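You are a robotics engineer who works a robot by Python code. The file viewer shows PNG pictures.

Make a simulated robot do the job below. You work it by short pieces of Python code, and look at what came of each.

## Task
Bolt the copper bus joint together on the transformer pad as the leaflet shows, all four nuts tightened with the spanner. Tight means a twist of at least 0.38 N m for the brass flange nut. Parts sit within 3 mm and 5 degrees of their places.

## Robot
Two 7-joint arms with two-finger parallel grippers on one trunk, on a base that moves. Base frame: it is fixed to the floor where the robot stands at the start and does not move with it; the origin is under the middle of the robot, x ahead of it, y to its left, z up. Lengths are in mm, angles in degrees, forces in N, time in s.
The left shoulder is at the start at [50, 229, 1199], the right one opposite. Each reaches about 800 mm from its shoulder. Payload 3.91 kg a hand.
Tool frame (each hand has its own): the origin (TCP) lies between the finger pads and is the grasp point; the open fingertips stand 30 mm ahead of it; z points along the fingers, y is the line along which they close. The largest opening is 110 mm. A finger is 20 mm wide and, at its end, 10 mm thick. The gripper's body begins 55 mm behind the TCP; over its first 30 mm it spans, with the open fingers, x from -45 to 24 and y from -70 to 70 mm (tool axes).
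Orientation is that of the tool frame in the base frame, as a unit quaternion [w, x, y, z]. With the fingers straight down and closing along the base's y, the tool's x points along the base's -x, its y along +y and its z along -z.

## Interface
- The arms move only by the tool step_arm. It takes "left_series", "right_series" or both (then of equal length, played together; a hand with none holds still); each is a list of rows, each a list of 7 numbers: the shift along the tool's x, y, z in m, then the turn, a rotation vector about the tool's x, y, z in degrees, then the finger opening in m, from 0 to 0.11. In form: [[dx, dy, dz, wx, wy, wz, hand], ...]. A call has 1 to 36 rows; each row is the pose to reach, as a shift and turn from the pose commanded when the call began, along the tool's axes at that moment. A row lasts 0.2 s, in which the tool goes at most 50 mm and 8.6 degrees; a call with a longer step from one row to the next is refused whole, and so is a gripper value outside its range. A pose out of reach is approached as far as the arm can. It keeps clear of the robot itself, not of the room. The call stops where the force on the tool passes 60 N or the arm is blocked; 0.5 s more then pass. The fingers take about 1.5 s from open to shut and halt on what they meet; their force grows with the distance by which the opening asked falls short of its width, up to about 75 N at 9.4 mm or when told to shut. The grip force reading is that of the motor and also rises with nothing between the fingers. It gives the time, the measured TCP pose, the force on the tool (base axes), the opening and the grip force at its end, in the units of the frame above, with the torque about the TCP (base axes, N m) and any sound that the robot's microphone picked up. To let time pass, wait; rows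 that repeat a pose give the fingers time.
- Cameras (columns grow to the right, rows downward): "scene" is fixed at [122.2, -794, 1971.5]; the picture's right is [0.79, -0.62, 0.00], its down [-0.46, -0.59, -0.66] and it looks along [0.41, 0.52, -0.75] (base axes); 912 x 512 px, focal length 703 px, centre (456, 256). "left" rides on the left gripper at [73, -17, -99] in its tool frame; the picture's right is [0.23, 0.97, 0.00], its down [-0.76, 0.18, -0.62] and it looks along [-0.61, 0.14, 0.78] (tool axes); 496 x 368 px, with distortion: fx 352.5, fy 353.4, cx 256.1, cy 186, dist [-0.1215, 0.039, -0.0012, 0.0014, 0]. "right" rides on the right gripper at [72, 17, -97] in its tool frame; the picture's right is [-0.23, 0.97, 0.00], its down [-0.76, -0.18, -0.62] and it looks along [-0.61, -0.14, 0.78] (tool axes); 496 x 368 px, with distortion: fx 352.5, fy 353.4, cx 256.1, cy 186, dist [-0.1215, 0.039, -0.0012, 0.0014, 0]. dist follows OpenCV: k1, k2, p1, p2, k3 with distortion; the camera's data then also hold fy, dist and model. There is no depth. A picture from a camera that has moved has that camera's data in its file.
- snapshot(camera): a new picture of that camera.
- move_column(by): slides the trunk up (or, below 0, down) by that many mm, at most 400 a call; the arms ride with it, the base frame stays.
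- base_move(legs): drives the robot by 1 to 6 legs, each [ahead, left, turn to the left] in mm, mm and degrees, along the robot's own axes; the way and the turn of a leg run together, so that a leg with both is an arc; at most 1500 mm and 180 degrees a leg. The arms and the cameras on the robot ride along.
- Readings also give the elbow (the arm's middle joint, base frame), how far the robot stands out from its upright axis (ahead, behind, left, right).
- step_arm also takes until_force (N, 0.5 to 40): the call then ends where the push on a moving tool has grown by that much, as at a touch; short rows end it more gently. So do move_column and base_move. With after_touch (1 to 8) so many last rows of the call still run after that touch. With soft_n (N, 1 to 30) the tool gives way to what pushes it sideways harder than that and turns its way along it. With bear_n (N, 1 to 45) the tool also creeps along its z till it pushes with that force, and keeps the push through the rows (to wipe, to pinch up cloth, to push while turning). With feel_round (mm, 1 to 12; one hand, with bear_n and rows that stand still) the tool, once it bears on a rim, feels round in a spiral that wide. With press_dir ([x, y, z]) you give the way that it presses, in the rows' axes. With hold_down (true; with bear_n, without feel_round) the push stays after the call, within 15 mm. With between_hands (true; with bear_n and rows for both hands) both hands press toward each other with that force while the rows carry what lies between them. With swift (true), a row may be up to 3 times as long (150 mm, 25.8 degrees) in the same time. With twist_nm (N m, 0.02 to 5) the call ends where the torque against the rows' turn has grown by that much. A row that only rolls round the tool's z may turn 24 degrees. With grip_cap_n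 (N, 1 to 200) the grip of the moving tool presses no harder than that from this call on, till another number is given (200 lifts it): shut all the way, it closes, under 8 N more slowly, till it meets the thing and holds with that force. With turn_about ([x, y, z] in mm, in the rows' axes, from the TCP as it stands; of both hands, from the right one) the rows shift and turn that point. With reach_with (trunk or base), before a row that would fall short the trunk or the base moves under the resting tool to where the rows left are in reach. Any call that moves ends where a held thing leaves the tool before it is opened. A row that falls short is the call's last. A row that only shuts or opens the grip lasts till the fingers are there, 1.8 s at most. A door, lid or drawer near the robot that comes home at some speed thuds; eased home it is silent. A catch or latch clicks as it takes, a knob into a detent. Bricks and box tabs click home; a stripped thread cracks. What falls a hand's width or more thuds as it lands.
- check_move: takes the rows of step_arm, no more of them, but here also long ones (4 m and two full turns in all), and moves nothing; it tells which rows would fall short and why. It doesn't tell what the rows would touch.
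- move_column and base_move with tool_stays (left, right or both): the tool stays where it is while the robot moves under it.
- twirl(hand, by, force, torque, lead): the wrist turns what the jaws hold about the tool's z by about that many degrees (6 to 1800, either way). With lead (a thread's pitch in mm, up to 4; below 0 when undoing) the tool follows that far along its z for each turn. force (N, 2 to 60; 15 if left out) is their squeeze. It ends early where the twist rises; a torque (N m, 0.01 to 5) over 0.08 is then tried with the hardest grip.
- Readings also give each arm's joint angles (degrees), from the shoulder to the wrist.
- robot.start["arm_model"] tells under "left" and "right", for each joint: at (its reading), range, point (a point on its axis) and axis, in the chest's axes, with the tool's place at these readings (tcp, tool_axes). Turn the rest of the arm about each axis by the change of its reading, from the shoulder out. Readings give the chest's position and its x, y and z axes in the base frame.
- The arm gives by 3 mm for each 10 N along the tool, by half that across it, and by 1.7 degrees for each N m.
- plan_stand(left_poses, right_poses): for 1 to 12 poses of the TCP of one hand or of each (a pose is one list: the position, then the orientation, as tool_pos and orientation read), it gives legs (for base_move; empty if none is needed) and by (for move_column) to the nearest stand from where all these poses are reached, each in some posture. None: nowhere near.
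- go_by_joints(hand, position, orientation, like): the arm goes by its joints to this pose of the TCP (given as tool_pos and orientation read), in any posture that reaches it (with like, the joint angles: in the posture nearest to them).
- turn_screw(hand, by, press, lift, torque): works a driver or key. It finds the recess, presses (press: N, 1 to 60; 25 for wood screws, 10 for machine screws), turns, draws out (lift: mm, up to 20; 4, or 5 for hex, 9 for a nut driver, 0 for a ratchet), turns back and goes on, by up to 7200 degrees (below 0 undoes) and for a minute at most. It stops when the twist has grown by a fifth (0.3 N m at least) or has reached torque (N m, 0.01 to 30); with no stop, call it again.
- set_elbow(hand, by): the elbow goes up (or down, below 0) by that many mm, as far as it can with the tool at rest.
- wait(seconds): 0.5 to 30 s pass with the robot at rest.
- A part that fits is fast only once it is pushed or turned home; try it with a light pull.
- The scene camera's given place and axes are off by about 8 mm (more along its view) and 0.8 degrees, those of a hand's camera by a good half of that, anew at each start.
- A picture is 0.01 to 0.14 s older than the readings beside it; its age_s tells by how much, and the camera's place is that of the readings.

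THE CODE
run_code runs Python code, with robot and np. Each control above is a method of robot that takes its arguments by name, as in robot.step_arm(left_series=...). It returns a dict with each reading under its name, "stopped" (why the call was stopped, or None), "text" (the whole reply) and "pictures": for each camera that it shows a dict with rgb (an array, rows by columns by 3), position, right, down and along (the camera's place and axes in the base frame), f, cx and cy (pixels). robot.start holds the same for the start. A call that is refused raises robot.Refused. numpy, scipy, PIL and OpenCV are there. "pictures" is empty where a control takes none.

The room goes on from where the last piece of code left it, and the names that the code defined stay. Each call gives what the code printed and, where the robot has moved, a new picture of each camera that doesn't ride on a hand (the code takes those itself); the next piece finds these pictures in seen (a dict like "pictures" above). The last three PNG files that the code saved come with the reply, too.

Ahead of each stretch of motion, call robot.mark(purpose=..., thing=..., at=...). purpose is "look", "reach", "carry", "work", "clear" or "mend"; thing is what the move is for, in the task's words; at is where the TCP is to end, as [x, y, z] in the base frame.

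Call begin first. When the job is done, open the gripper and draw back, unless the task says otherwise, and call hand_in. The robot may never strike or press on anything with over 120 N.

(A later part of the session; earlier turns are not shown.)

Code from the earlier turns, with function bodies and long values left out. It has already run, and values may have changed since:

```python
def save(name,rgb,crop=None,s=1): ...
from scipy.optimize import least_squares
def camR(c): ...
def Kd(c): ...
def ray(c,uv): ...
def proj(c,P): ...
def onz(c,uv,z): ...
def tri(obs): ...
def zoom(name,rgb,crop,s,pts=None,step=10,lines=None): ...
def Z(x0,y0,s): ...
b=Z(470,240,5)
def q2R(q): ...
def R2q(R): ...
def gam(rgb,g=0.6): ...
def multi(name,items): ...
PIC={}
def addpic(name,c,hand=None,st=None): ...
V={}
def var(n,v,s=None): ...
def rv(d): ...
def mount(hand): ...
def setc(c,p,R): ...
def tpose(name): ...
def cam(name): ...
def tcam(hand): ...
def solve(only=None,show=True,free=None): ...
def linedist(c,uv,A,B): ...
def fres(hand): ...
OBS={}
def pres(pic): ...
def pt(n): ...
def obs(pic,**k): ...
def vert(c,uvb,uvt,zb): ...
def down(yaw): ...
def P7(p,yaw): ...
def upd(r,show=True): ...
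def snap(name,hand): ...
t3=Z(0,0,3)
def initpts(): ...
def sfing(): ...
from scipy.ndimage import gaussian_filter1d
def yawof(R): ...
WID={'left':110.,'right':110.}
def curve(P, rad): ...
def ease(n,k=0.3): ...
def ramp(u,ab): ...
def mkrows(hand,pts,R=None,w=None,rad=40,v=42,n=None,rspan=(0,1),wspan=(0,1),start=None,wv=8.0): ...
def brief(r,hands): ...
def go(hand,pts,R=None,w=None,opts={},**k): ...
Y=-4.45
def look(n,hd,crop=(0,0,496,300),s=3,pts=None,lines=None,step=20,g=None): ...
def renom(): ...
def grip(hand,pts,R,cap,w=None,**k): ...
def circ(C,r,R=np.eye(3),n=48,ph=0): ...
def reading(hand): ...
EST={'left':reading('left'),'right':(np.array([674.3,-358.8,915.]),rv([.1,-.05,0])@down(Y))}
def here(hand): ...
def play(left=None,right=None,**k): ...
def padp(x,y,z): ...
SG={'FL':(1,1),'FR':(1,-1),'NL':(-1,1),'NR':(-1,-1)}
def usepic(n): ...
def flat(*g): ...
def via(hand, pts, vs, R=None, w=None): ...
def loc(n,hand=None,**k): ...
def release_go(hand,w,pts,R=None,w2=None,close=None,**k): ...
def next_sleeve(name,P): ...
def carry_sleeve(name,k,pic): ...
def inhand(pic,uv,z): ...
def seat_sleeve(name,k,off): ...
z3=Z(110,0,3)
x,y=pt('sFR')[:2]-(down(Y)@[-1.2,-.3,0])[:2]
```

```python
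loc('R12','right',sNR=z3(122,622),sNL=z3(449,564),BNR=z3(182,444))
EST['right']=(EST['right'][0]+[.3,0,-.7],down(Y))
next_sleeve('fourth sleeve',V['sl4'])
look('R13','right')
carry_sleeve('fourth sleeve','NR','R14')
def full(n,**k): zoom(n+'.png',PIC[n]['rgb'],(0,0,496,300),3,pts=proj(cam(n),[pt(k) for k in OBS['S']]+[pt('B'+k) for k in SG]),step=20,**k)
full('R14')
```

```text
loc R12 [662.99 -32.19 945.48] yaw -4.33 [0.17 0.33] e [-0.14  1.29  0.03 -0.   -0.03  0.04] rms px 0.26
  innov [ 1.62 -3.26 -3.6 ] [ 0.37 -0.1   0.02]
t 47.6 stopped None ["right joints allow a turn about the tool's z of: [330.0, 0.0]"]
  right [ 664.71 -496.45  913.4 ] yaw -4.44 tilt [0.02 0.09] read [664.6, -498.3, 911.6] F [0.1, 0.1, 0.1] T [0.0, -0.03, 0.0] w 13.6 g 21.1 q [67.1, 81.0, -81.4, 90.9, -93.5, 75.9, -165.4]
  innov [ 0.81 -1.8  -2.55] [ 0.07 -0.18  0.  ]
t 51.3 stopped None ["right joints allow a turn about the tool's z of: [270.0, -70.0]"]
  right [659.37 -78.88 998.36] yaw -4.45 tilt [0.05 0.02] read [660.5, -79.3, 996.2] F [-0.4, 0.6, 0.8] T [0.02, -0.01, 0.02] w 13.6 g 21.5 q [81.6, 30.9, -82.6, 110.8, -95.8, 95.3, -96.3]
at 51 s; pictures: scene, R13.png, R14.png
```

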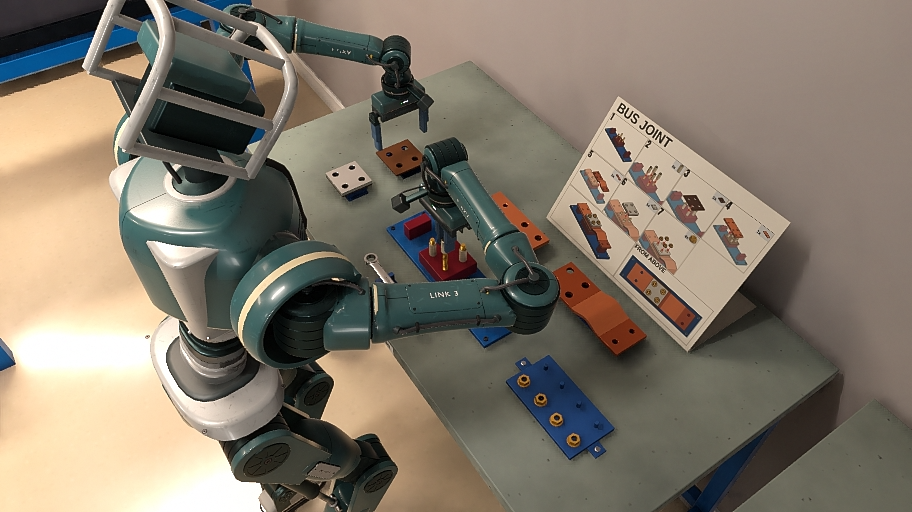

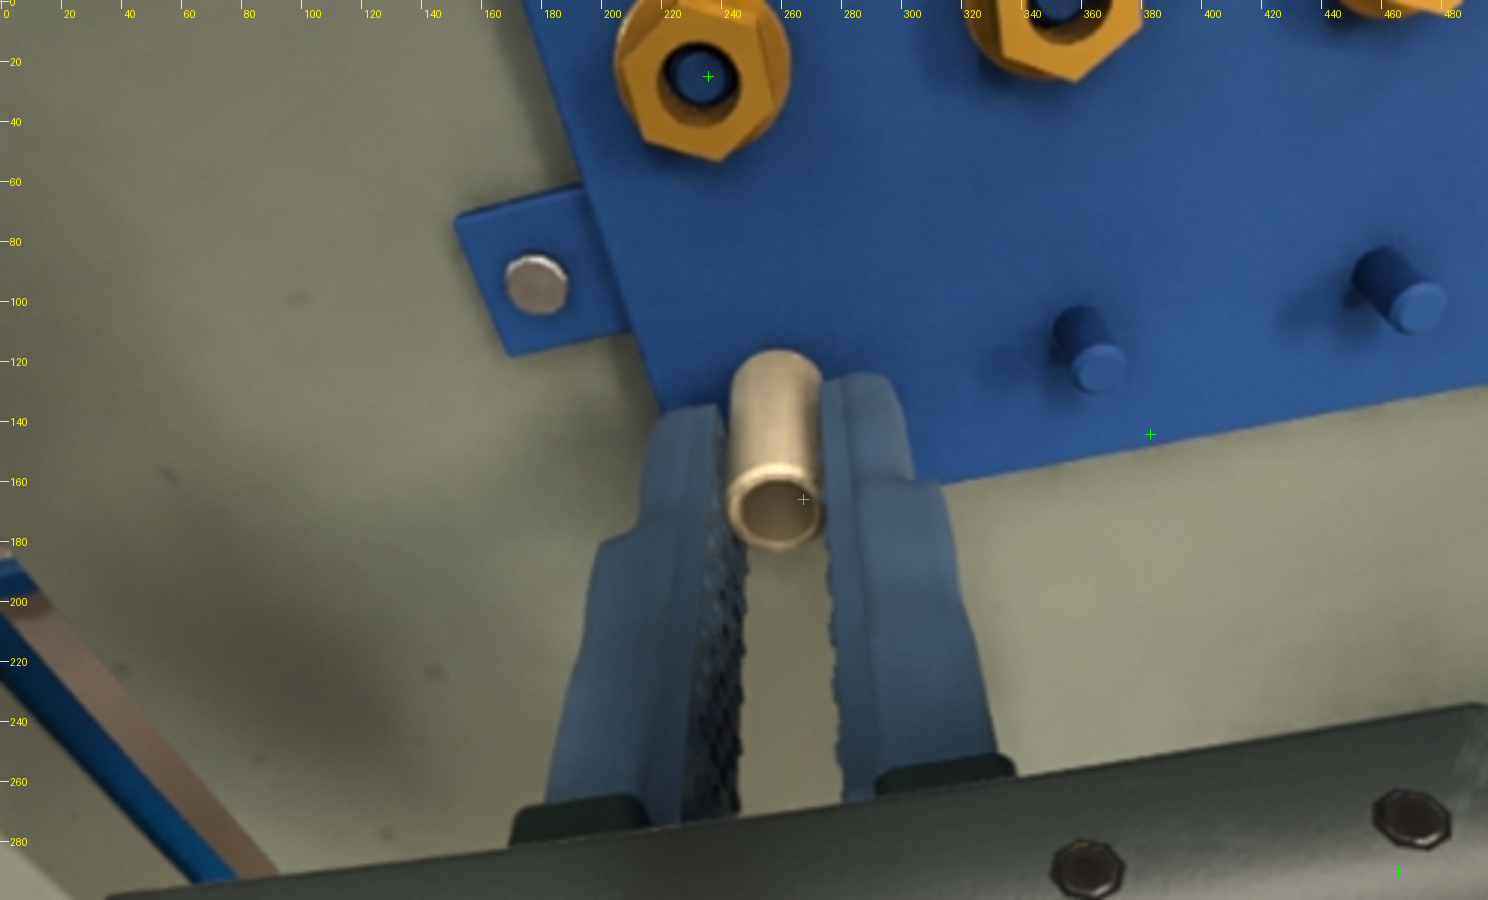

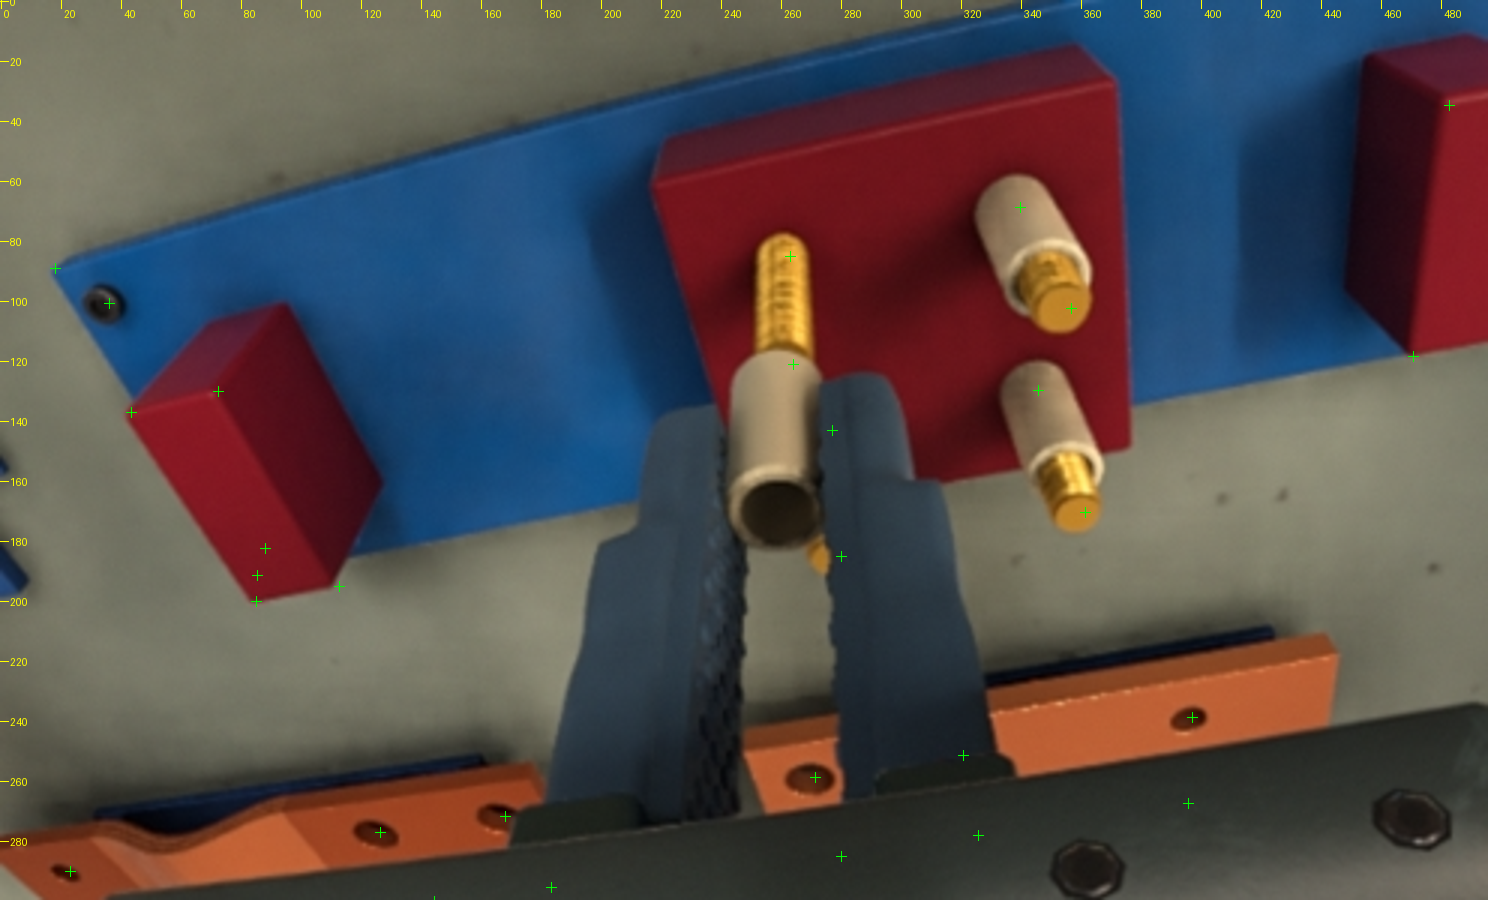

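```python
obs('S',tab2=b(638,1046));obs('R6',tab2=t3(59,416),pg1=t3(1076,375));obs('R10',tab2=t3(282,353),pg1=t3(1414,312),pg2=t3(1096,371));obs('R13',tab2=t3(537,286),pg2=t3(1418,306),n4=t3(698,85))
initpts()
obs('R14',sNL=t3(1060,308),sFL=t3(1076,514),BNR=t3(783,257),scr1=t3(102,305),k1=t3(809,779),k5=t3(1189,719),f4=t3(375,833),f5=t3(65,872),p4=t3(1410,356),q4=t3(252,602))
solve(show=False)
for n in ('c_right','pad','sl4','n1','n2','n3','n4'):print(n,V[n])
for n in ('R3','R5','R6','R9','R10','R12','R13'):loc(n)
loc('R14','right')
seat_sleeve('fourth sleeve','NR',inhand('R13',t3(778,510),V['sl4'][2])-[.4,0,0])
look('R15','right');full('R15')
```

```text
c_right [ -0.73  -4.86 -13.62  -0.3   -0.38  -0.23]
pad [682.52 -57.65  -4.33 942.71 898.25]
sl4 [ 664.65 -496.79  898.78]
n1 [ 625.29 -355.66  876.03]
n2 [ 622.78 -402.47  876.04]
n3 [ 618.28 -447.5   876.01]
n4 [ 614.82 -493.47  876.  ]
loc R3 [ 673.85 -359.26  914.6 ] yaw -4.45 [0.08 0.19] e [-0.51 -0.23 -0.85 -0.06  0.04  0.02] rms px 0.08
loc R5 [703.96 -35.74 946.21] yaw -4.43 [0.08 0.28] e [-0.02 -0.69  0.37  0.04  0.03 -0.05] rms px 0.28
loc R6 [ 669.82 -403.6   915.6 ] yaw -4.46 [0.06 0.12] e [ 0.07 -0.13 -0.   -0.08  0.    0.04] rms px 0.11
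loc R9 [700.56 -81.42 947.7 ] yaw -4.40 [-0.02 -0.15] e [-0.49 -0.26  0.46 -0.01  0.01  0.04] rms px 0.15
loc R10 [ 667.98 -452.02  912.64] yaw -4.41 [ 0.01 -0.16] e [ 0.5   0.62 -0.75  0.05 -0.01 -0.  ] rms px 0.14
loc R12 [662.96 -32.53 945.57] yaw -4.34 [0.18 0.31] e [-0.17  0.96  0.12 -0.02 -0.04  0.04] rms px 0.26
loc R13 [ 666.06 -498.61  910.36] yaw -4.50 [0.07 0.39] e [-0.53  0.58  0.11 -0.    0.01 -0.04] rms px 0.11
loc R14 [660.42 -79.27 996.16] yaw -4.50 [0.15 0.02] e [ 0.7   1.43 -0.41 -0.03  0.01 -0.01] rms px 0.19
off [ 1.24 -0.33 11.58]
t 53.0 stopped stopped in row 6 (right hand): the force on the tool changed by as much as was asked; the commanded pose now lies on the row's line, as far along as the tool got ["right joints allow a turn about the tool's z of: [270.0, -70.0]", "stopped in row 6 (right hand): the force on the tool changed by as much as was asked; the commanded pose now lies on the row's line, as far along as the tool got"]
  right [660.   -78.26 986.08] yaw -4.36 tilt [0.22 0.11] read [660.9, -78.1, 986.6] F [0.9, -0.3, -0.4] T [-0.01, -0.02, 0.01] w 13.6 g 21.4 q [80.6, 30.7, -83.4, 110.5, -97.1, 94.4, -96.4]
at 53 s; pictures: scene, R15.png
```

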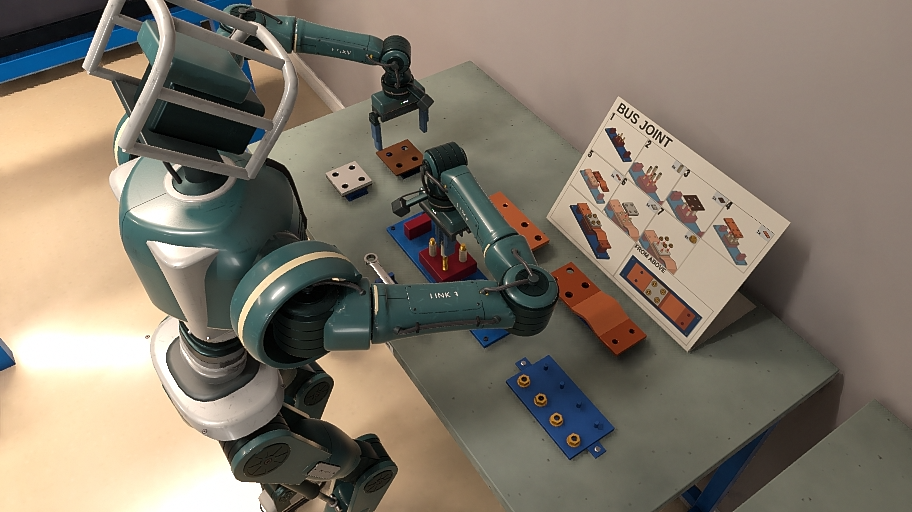

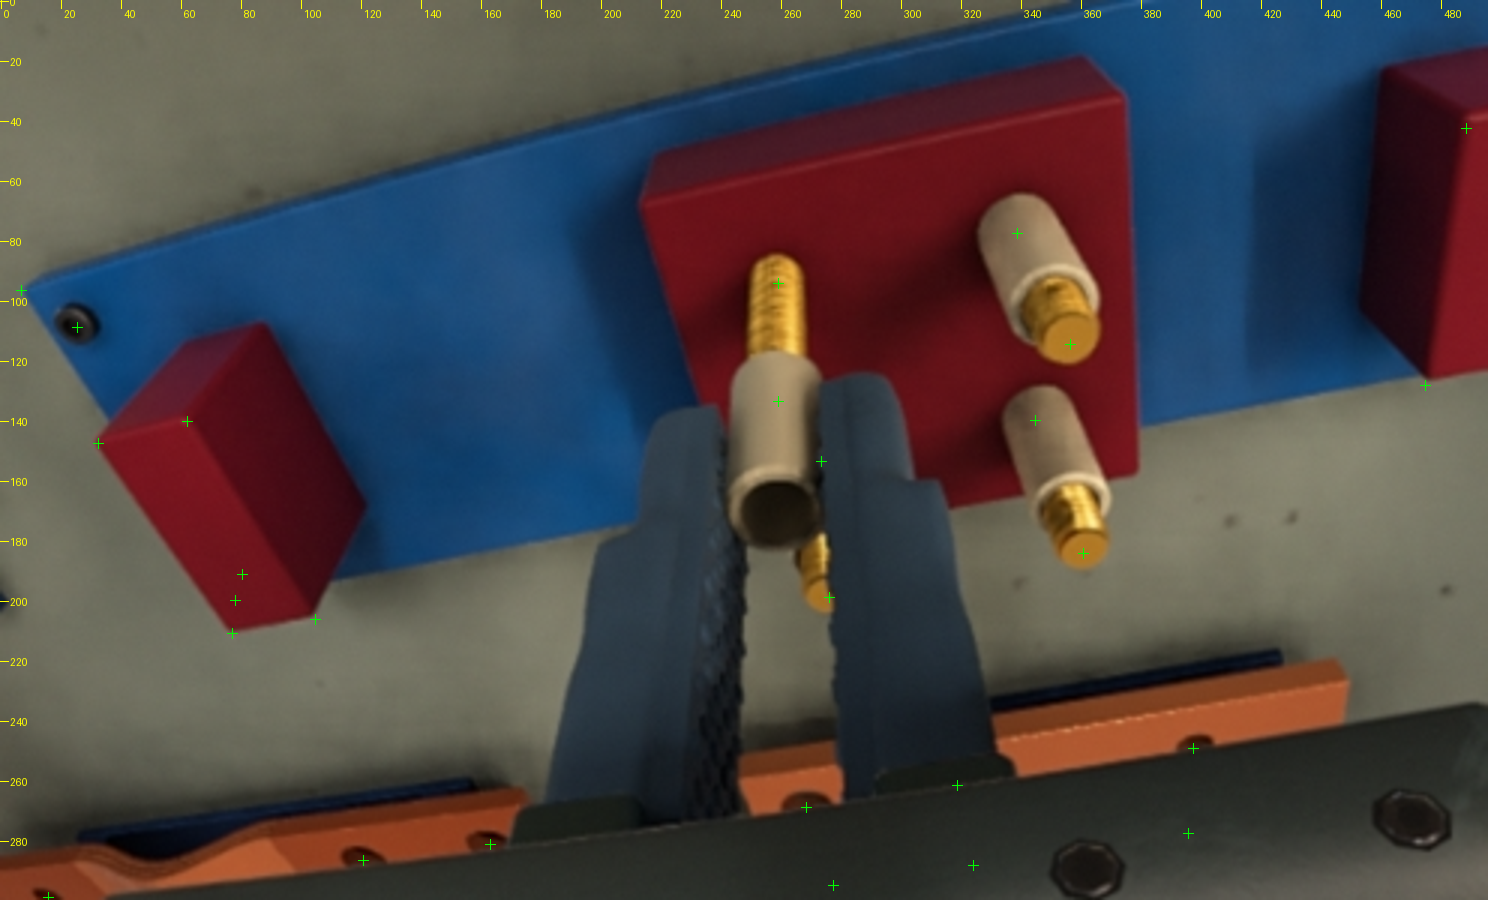

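```python
loc('R15','right',sNL=t3(1068,339),sFL=t3(1084,549),BNR=t3(777,279),scr1=t3(75,324),p4=t3(1428,380),q4=t3(230,633))
from scipy.ndimage import map_coordinates,gaussian_filter
def edges(c,rgb,P,rng):
    uv=proj(c,P);t=np.gradient(uv,axis=0);t/=np.linalg.norm(t,axis=1)[:,None];nrm=np.stack([t[:,1],-t[:,0]],1)
    d=np.arange(-rng,rng+.01,.1);Q=uv[:,None]+d[None,:,None]*nrm[:,None]
    pr=np.stack([map_coordinates(rgb[...,k].astype(float),[Q[...,1],Q[...,0]],order=3,mode='nearest') for k in range(3)],-1)
    g=np.linalg.norm(gaussian_filter1d(pr,4,axis=1,order=1,mode='nearest'),axis=-1)*10
    i=g.argmax(1);gm=g.max(1);ok=(i>3)&(i<len(d)-4)&(gm>4)&(uv[:,0]>2)&(uv[:,1]>2)&(uv[:,0]<rgb.shape[1]-3)
    return uv+d[i][:,None]*nrm,nrm,ok
def efit(views,model,x0,rngs=(4,2.5,1.8),sig=None,show=True):
    # views: list of (cam, rgb); model(x,i)-> list of 3D polylines
    x=np.array(x0,float);x0=x.copy()
    for rng in rngs:
        E=[[edges(c,rgb,P,rng) for P in model(x,i)] for i,(c,rgb) in enumerate(views)]
        def f(x):
            o=[((proj(c,P)-e[0])*e[1]).sum(1)[e[2]] for i,(c,rgb) in enumerate(views) for P,e in zip(model(x,i),E[i])]
            if sig is not None:o.append((x-x0)/np.array(sig))
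            return np.concatenate(o)
        o=least_squares(f,x,loss='cauchy',f_scale=.5);x=o.x
    if show:print('efit',x,'n',len(o.fun),'med %.2f'%np.median(abs(o.fun)))
    return x
def arc(C,r,a0,a1,n=25,R=np.eye(3)):
    t=np.radians(np.linspace(a0,a1,n));return np.array(C)+np.stack([r*np.cos(t),r*np.sin(t),0*t],1)@R.T
tc=tcam('right')
for n,zt_,k in (('R5',15.8,'FL'),('R9',16.8,'FR'),('R12',13.9,'NL'),('R14',11.6,'NR'),('R15',11.6,'NR')):
    x=efit([(tc,PIC[n]['rgb'])],lambda x,i:[arc([x[0],x[1],zt_+32],7.1,-65,70)],[(14-zt_)*.45,-.3],show=False)
    tp,tR=tpose(n);W_=tp+tR@[x[0],x[1],zt_+32];print(n,x,W_-pt('B'+k))
```

```text
loc R15 [660.64 -78.32 985.54] yaw -4.48 [0.23 0.08] e [ 1.09  0.02 -0.28 -0.03 -0.02 -0.13] rms px 0.24
R5 [-0.85 -0.41] [-0.36  0.31  0.16]
R9 [-1.69 -0.43] [0.47 0.08 0.65]
R12 [ 0.09 -0.43] [-0.34  0.42  1.41]
R14 [ 1.61 -0.48] [-0.96 -0.6  54.3 ]
R15 [ 1.62 -0.48] [-0.68  0.4  43.68]
at 53 s; pictures: none, as the robot has not moved
```

```python
p=here('right')[0];x,y=p[0]+.62,p[1]-.4
play(right=via('right',[[x,y,p[2]+.3],[x,y,981],[x-.15,y,946],[x-.15,y,941]],[2,1.7,5,1.3]),until_force=5)
look('R16','right');full('R16')
```

```text
innov [-0.48  0.86  1.48] [0.02 0.09 0.14]
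t 56.5 stopped None ["right joints allow a turn about the tool's z of: [280.0, -70.0]"]
  right [660.99 -78.5  941.37] yaw -4.45 tilt [0.21 0.09] read [660.6, -77.9, 941.5] F [1.3, -0.2, 1.5] T [-0.02, 0.01, -0.01] w 13.6 g 21.4 q [76.4, 30.8, -86.6, 109.3, -102.3, 90.4, -97.2]
at 56 s; pictures: scene, R16.png
```

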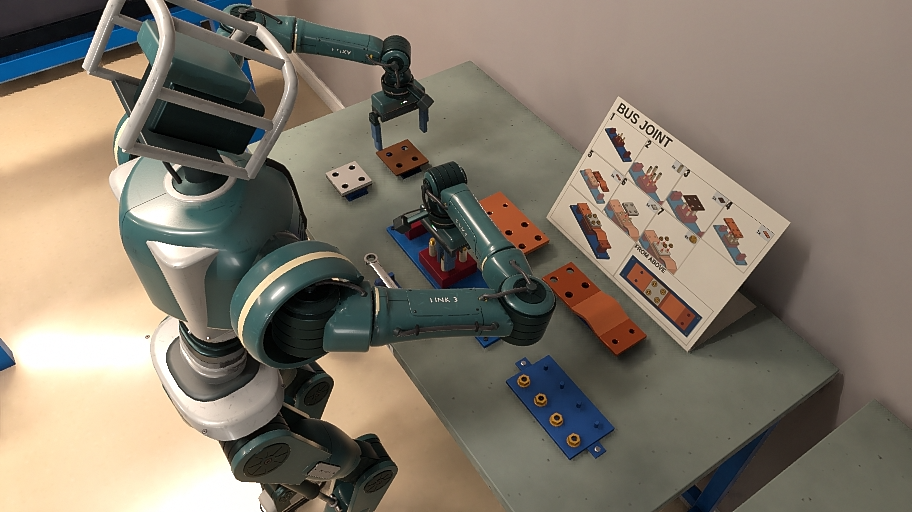

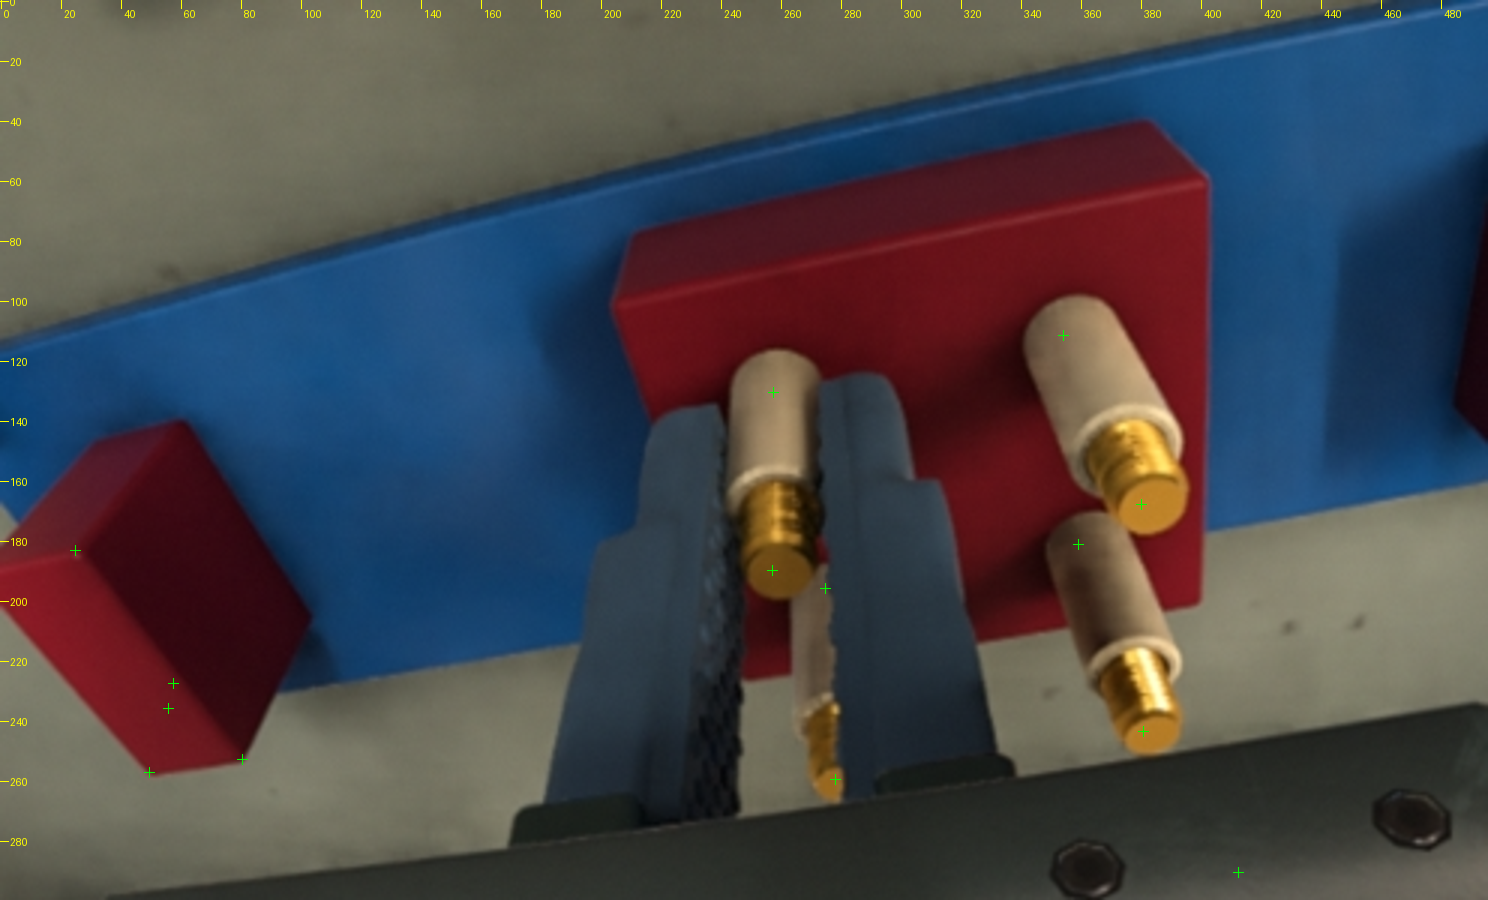

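```python
loc('R16',sNL=t3(1152,507),sFL=t3(1153,734),sNR=t3(778,572),q4=t3(149,776))
EST['right']=(tpose('R16')[0]-[0,0,.7],rv([.1,-.12,0])@down(Y))
c=cam('R16');print('block',[ (rv([0,0,-V['pad'][2]])@(onz(c,t3(*u),898.2)-padp(0,0,898.2))) for u in ((610,303),(1211,178),(1203,603))])
c=cam('L2');bc=np.mean([V['b%d'%i] for i in (1,2,3,4)],0);print(bc,[rv([0,0,-Y])@(onz(c,t3(*u),bc[2])-bc) for u in ((486,418),(906,498),(1078,26))])
def seg(A,B,n=25,t0=.05,t1=.95): A=np.array(A,float);B=np.array(B,float);return A+(B-A)*np.linspace(t0,t1,n)[:,None]
def place(x,Ls,R0=np.eye(3)):
    R=R0@rv([0,0,x[3]])@(rv([x[4],x[5],0]) if len(x)>5 else np.eye(3));return [np.array(x[:3])+L@R.T for L in Ls]
def holes(r,ks=SG): return [circ([21*SG[k][0],23*SG[k][1],0],r,n=30) for k in ks]
m=lambda x,i:place([x[0],x[1],bc[2],x[2]],holes(x[3])+[seg([x[4],-30,0],[x[4],48,0]),seg([-x[4],-44,0],[-x[4],48,0]),seg([-44,x[5],0],[44,x[5],0])])
xb=efit([(c,PIC['L2']['rgb'])],m,[bc[0],bc[1],Y,8,44,48])
loc('L2','left')
```

```text
loc R16 [660.96 -78.75 941.8 ] yaw -4.38 [0.09 0.13] e [ 0.31 -0.91 -1.17  0.04  0.   -0.04] rms px 0.25
block [array([-41.82, -44.15,   0.  ]), array([-41.54,  44.35,   0.  ]), array([39.95, 44.48,  0.  ])]
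[796.66 263.84 883.27] [array([43.67, 47.44,  0.  ]), array([-44.05,  47.62,   0.  ]), array([-43.52, -47.68,   0.  ])]
efit [796.6  264.14  -4.48   7.62  43.61  47.47] n 199 med 0.19
loc L2 [797.67 262.25 965.73] yaw 85.62 [-0.16 -0.02] e [0.09 0.32 0.45 0.01 0.01 0.01] rms px 0.06
at 56 s; pictures: none, as the robot has not moved
```

```python
p=here('right')[0];WID['right']=28
rr=[[0.,0,0,0,0,0,.028]]+mkrows('right',[[p[0],p[1],1025],[805,-260,1025]],down(Y-90),100,rad=45,rspan=(.17,1),wspan=(.25,1))
rl=mkrows('left',[[796.6,264.1,935],[796.6,264.1,905.5]],down(Y+90),105,n=len(rr),rad=15)
print(len(rr),robot.check_move(left_series=rl,right_series=rr)['text'])
robot.mark(purpose='reach',thing='brown insulating plate',at=[796.6,264.1,905.5])
play(rl,rr)
play(left=[[0.,0,0,0,0,0,0]],grip_cap_n=40)
look('L3','left');look('R17','right')
```

```text
19 every row is in reach
  innov [ 0.1   0.86 -0.57] [-0.12  0.22  0.01]
  innov [0.04 0.04 0.96] [ 0.07  0.22 -0.01]
t 61.0 stopped None ["left joints allow a turn about the tool's z of: [110.0, -230.0]", "right joints allow a turn about the tool's z of: [220.0, -120.0]"]
  left [796.62 264.32 905.36] yaw 85.55 tilt [-0.05 -0.03] read [796.2, 266.2, 905.1] F [-0.2, -0.2, 0.5] T [0.02, -0.01, -0.01] w 107.1 g 0.0 q [90.7, 40.7, -110.6, 78.0, -84.9, 70.6, -58.2]
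  right [ 805.01 -259.99 1025.24] yaw -94.45 tilt [-0.06  0.02] read [804.6, -260.5, 1026.4] F [0.2, -0.1, 0.6] T [-0.01, 0.0, 0.0] w 99.5 g 0.0 q [84.1, 42.0, -77.2, 78.9, -95.8, 98.0, -49.3]
  innov [ 0.15  0.54 -0.43] [-0.1   0.17  0.01]
t 62.2 stopped None ["left joints allow a turn about the tool's z of: [110.0, -230.0]"]
  left [796.66 264.45 905.25] yaw 85.55 tilt [-0.1  -0.05] read [796.3, 266.1, 905.1] F [-0.1, 0.2, 0.4] T [0.01, 0.01, -0.01] w 86.7 g 35.8 q [90.7, 40.7, -110.6, 78.0, -84.9, 70.6, -58.2]
at 62 s; pictures: scene, L3.png, R17.png
```

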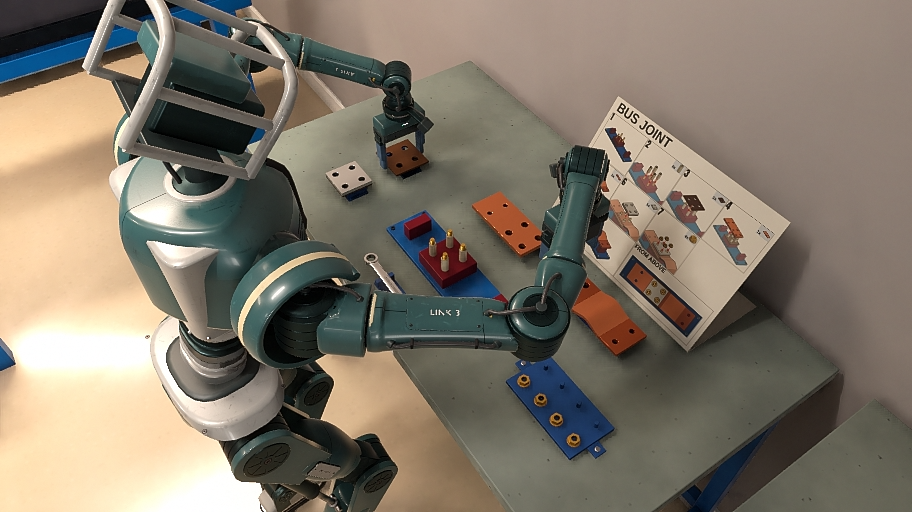

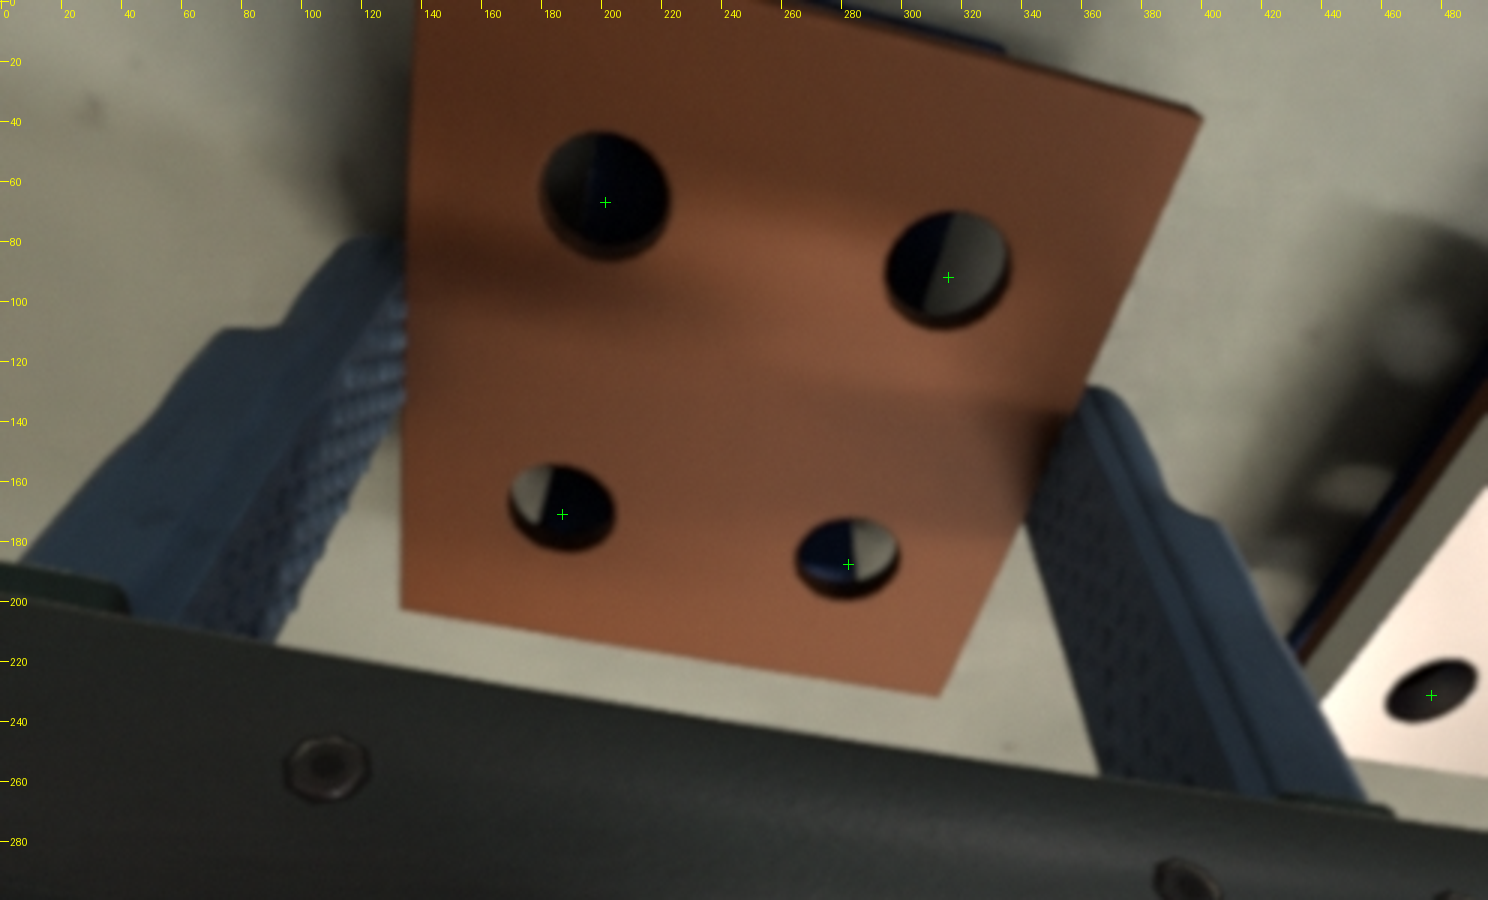

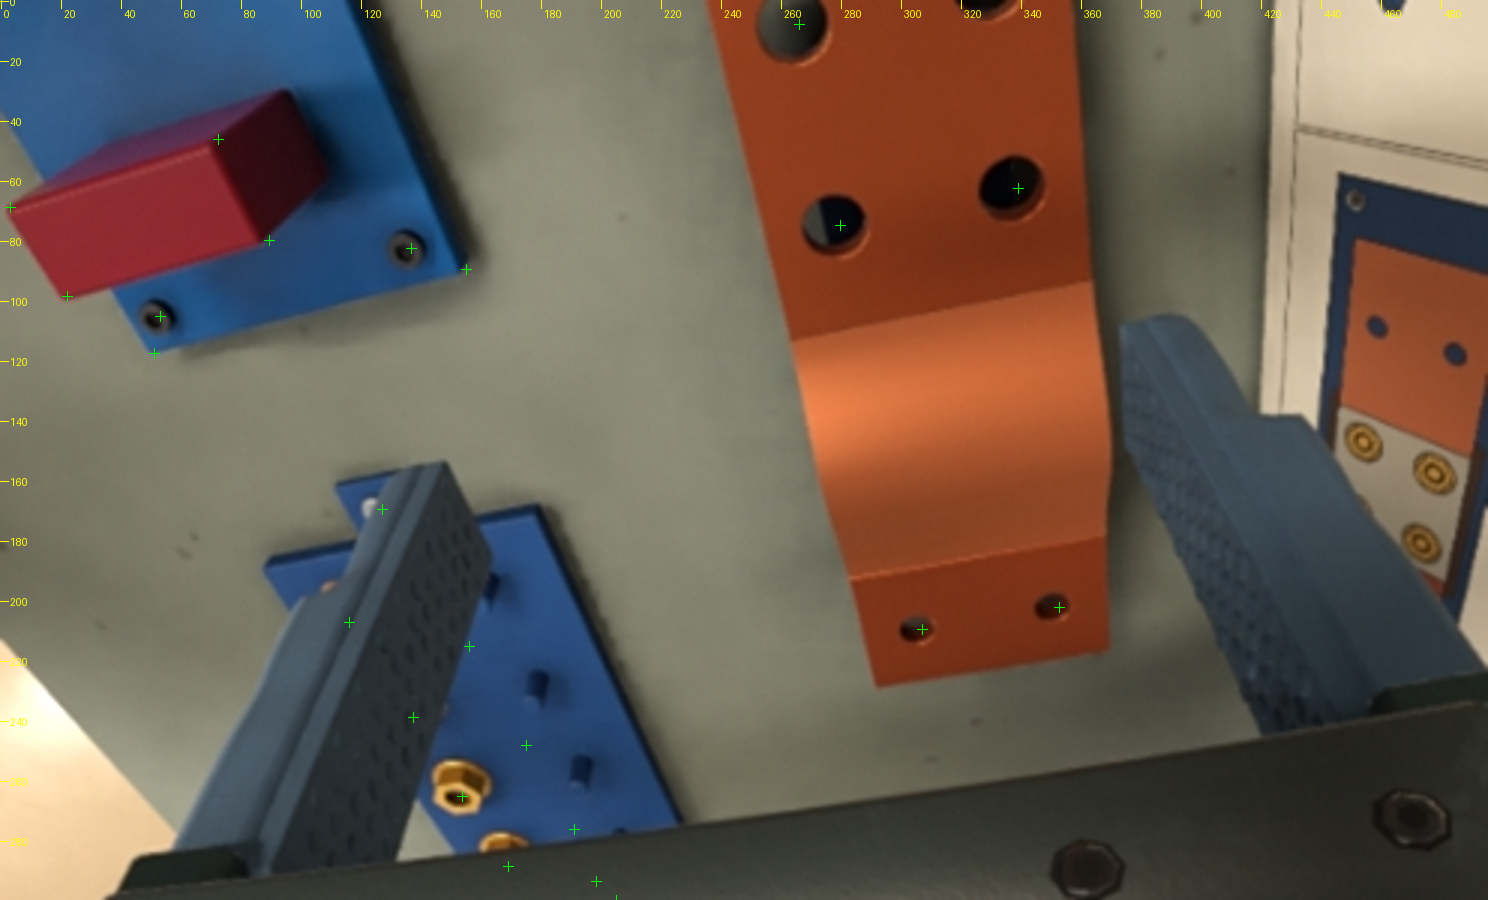

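```python
RL=down(90).T; RR=down(-90).T   # part axes in tool frame
BROWN=holes(7.65)+[seg([43.6,-30,0],[43.6,47,0]),seg([-43.6,-47,0],[-43.6,47,0]),seg([-43,47.5,0],[43,47.5,0])]
def fithand(n,Ls,x0,R0,draw=True,**k):
    c=tcam(PIC[n]['hand']);x=efit([(c,PIC[n]['rgb'])],lambda x,i:place(x,Ls,R0),x0,**k)
    return x
hb=fithand('L3',BROWN,[.3,0,23,0,0,0],RL,rngs=(5,3,2))
def toolfor(xh,R0,P,yaw,level=True):
    Rp=R0@rv([0,0,xh[3]])@(rv([xh[4],xh[5],0]) if level else np.eye(3));R=rv([0,0,yaw])@Rp.T
    return np.array(P)-R@xh[:3],R
T,Rt=toolfor(hb,RL,padp(0,0,952),V['pad'][2],False);print(T,yawof(Rt))
p=here('left')[0]
robot.mark(purpose='carry',thing='brown insulating plate',at=list(T))
go('left',[[p[0],p[1],990],[T[0],T[1],990],T],Rt,rad=[70,15])
look('L4','left');full('L4',lines=[proj(tcam('left'),l) for l in place(hb,BROWN,RL)])
hb=fithand('L4',BROWN,hb,RL)
```

```text
efit [ 0.65  0.06 22.1   0.01 -0.06 -0.32] n 199 med 0.20
[682.63 -57.   974.1 ] 85.65743265361951
  innov [-0.75  2.62 -0.64] [-0.07  0.19 -0.08]
t 65.3 stopped None ["left joints allow a turn about the tool's z of: [160.0, -190.0]"]
  left [682.44 -56.35 973.94] yaw 85.64 tilt [-0.05 -0.02] read [680.7, -53.9, 972.5] F [0.0, 0.0, -0.8] T [0.01, 0.0, -0.02] w 86.7 g 35.5 q [97.3, 3.9, -104.9, 87.2, -81.5, 76.1, -13.3]
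efit [ 0.59  0.07 22.08 -0.06 -0.33 -0.47] n 198 med 0.41
at 65 s; pictures: scene, L4.png
```

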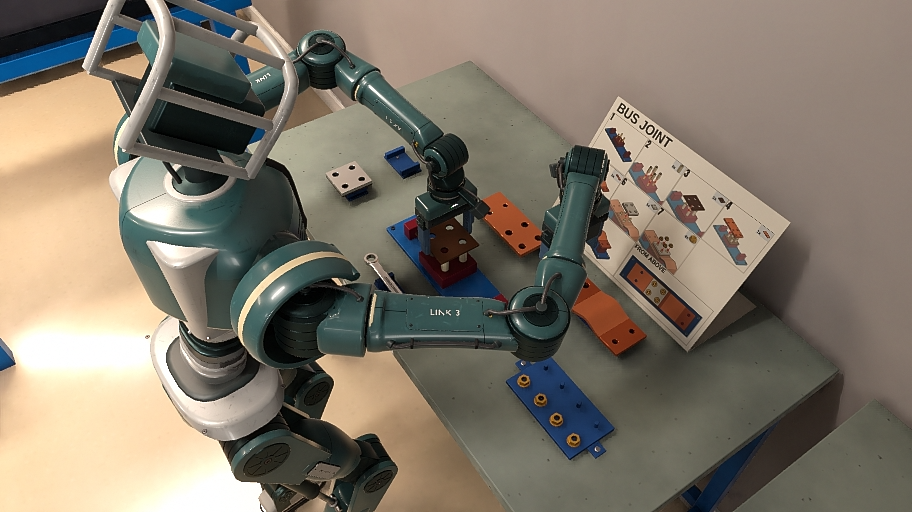

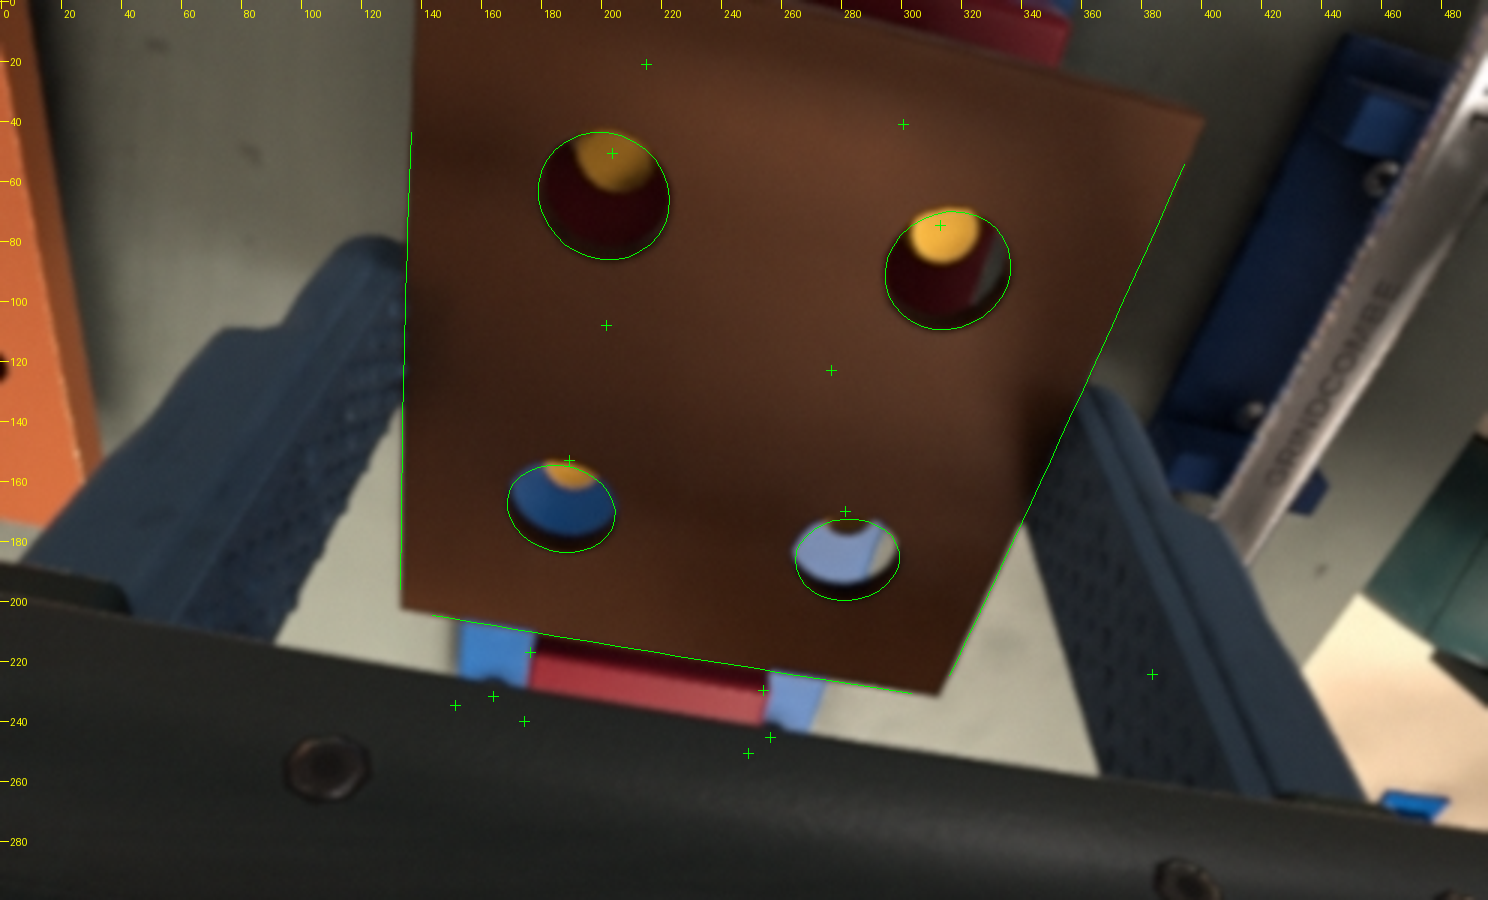

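```python
loc('L4','left',sFR=t3(615,156),sNR=t3(945,232),sFL=t3(572,464),sNL=t3(848,511),p4=t3(531,654),p1=t3(767,693))
T,Rt=toolfor(hb,RL,padp(0,0,942.7),V['pad'][2],False)
play(left=via('left',[T+[0,0,8],T],[2.5,2.7],Rt),until_force=5)
look('L5','left',(150,25,360,215),6,step=10,pts=[pt('s'+k) for k in SG])
```

```text
loc L4 [682.89 -54.89 973.6 ] yaw 85.60 [-0.15 -0.04] e [ 0.42 -0.26 -0.34  0.03 -0.02  0.01] rms px 0.50
  innov [-1.   -0.58  1.43] [ 0.31 -0.13 -0.17]
t 66.4 stopped None ["left joints allow a turn about the tool's z of: [160.0, -190.0]"]
  left [682.38 -57.21 965.14] yaw 85.69 tilt [0.03 0.08] read [680.8, -56.3, 966.0] F [0.2, -0.2, -0.9] T [-0.03, 0.04, 0.0] w 86.7 g 35.1 q [96.7, 2.9, -105.5, 86.6, -82.3, 75.7, -12.7]
at 66 s; pictures: scene, L5.png
```

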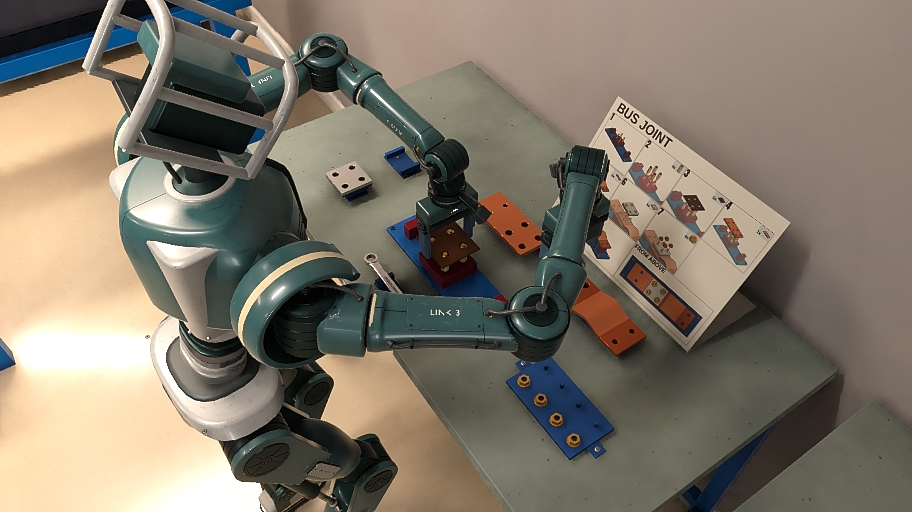

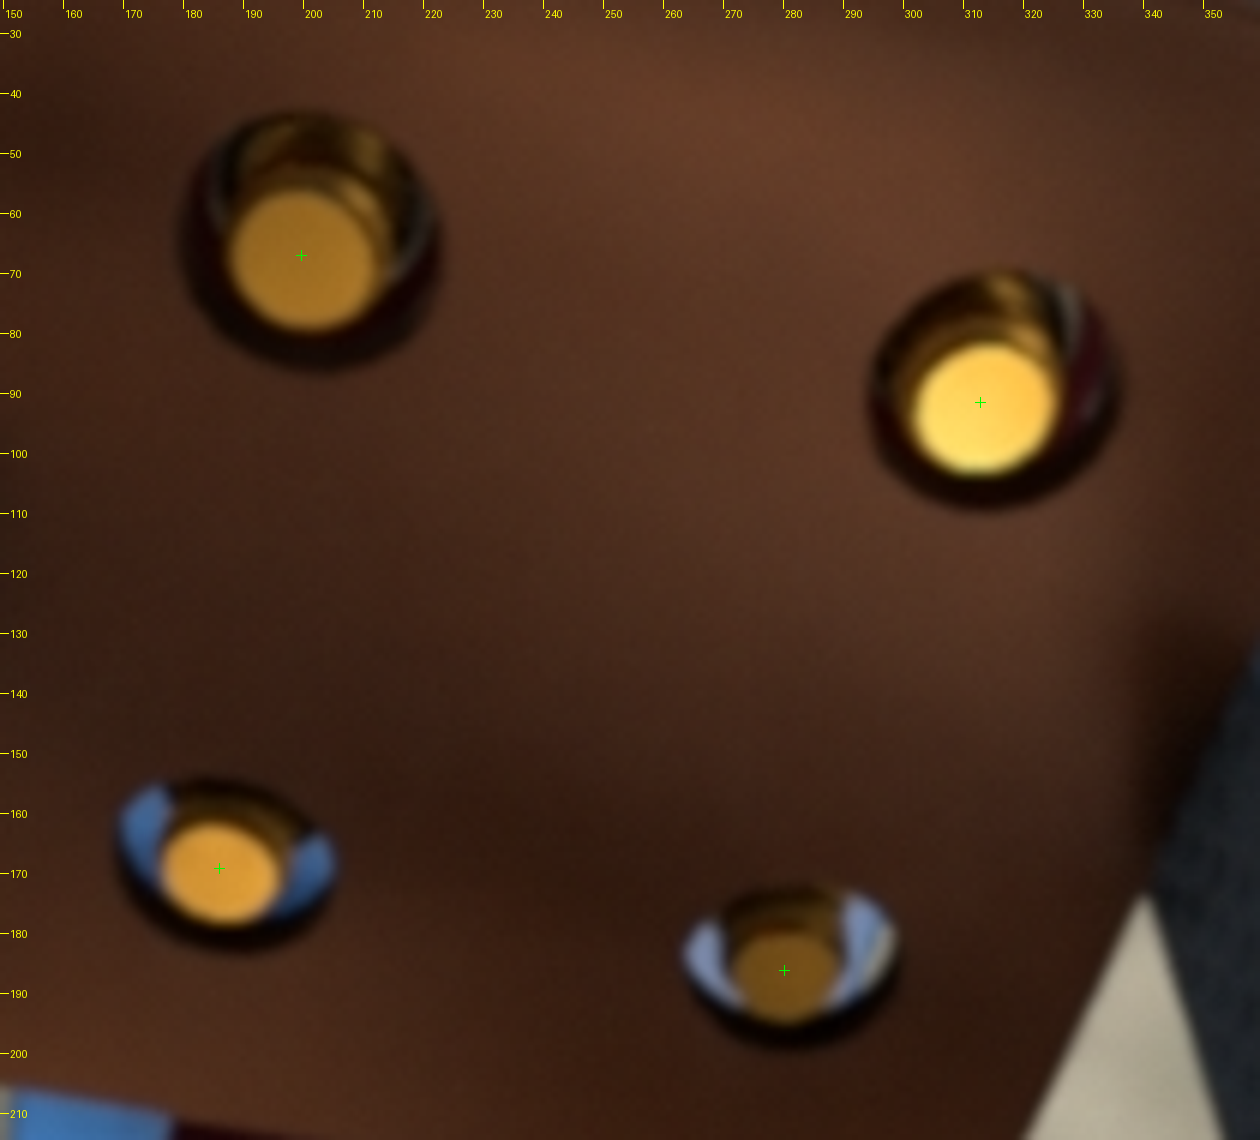

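```python
hb=fithand('L5',BROWN,hb,RL)
hs=fithand('L5',holes(4.3),[-.5,0,22,0],RL)
z6=Z(150,25,6)
loc('L5','left',sFR=z6(303,261),sNR=z6(985,410),sFL=z6(220,874),sNL=z6(786,976))
tp,tR=tpose('L5');print('studs in tool',tR.T@(padp(0,0,942.7)-tp))
d=(hs[:3]+tR.T@(padp(0,0,942.7)-tp))/2-hb[:3];print(d)
T=tp+tR@d
def dz(z): return T+[0,0,z-942.7]
play(left=via('left',[dz(936),dz(930),dz(906),dz(901)],[3,1.5,4,1.3]),until_force=7)
look('L6','left');
```

```text
efit [ 0.58  0.05 22.18 -0.07 -0.23 -0.42] n 199 med 0.33
efit [-0.89 -0.15 23.29 -0.15] n 124 med 0.28
loc L5 [682.23 -58.52 965.91] yaw 85.61 [0.16 0.36] e [ 0.18 -0.2  -0.4   0.02 -0.01  0.04] rms px 0.12
studs in tool [-0.74 -0.17 23.22]
[-1.4  -0.21  1.07]
t 70.6 stopped stopped in row 17 (left hand): the force on the tool changed by as much as was asked; the commanded pose now lies on the row's line, as far along as the tool got ["left joints allow a turn about the tool's z of: [160.0, -180.0]", "stopped in row 17 (left hand): the force on the tool changed by as much as was asked; the commanded pose now lies on the row's line, as far along as the tool got"]
  left [681.36 -56.5  925.88] yaw 85.65 tilt [-0.18 -0.08] read [680.5, -55.3, 926.5] F [-0.5, 0.7, -0.3] T [0.0, 0.04, 0.01] w 86.7 g 35.8 q [92.5, 2.3, -108.2, 85.1, -85.5, 72.2, -12.9]
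at 71 s; pictures: scene, L6.png
```

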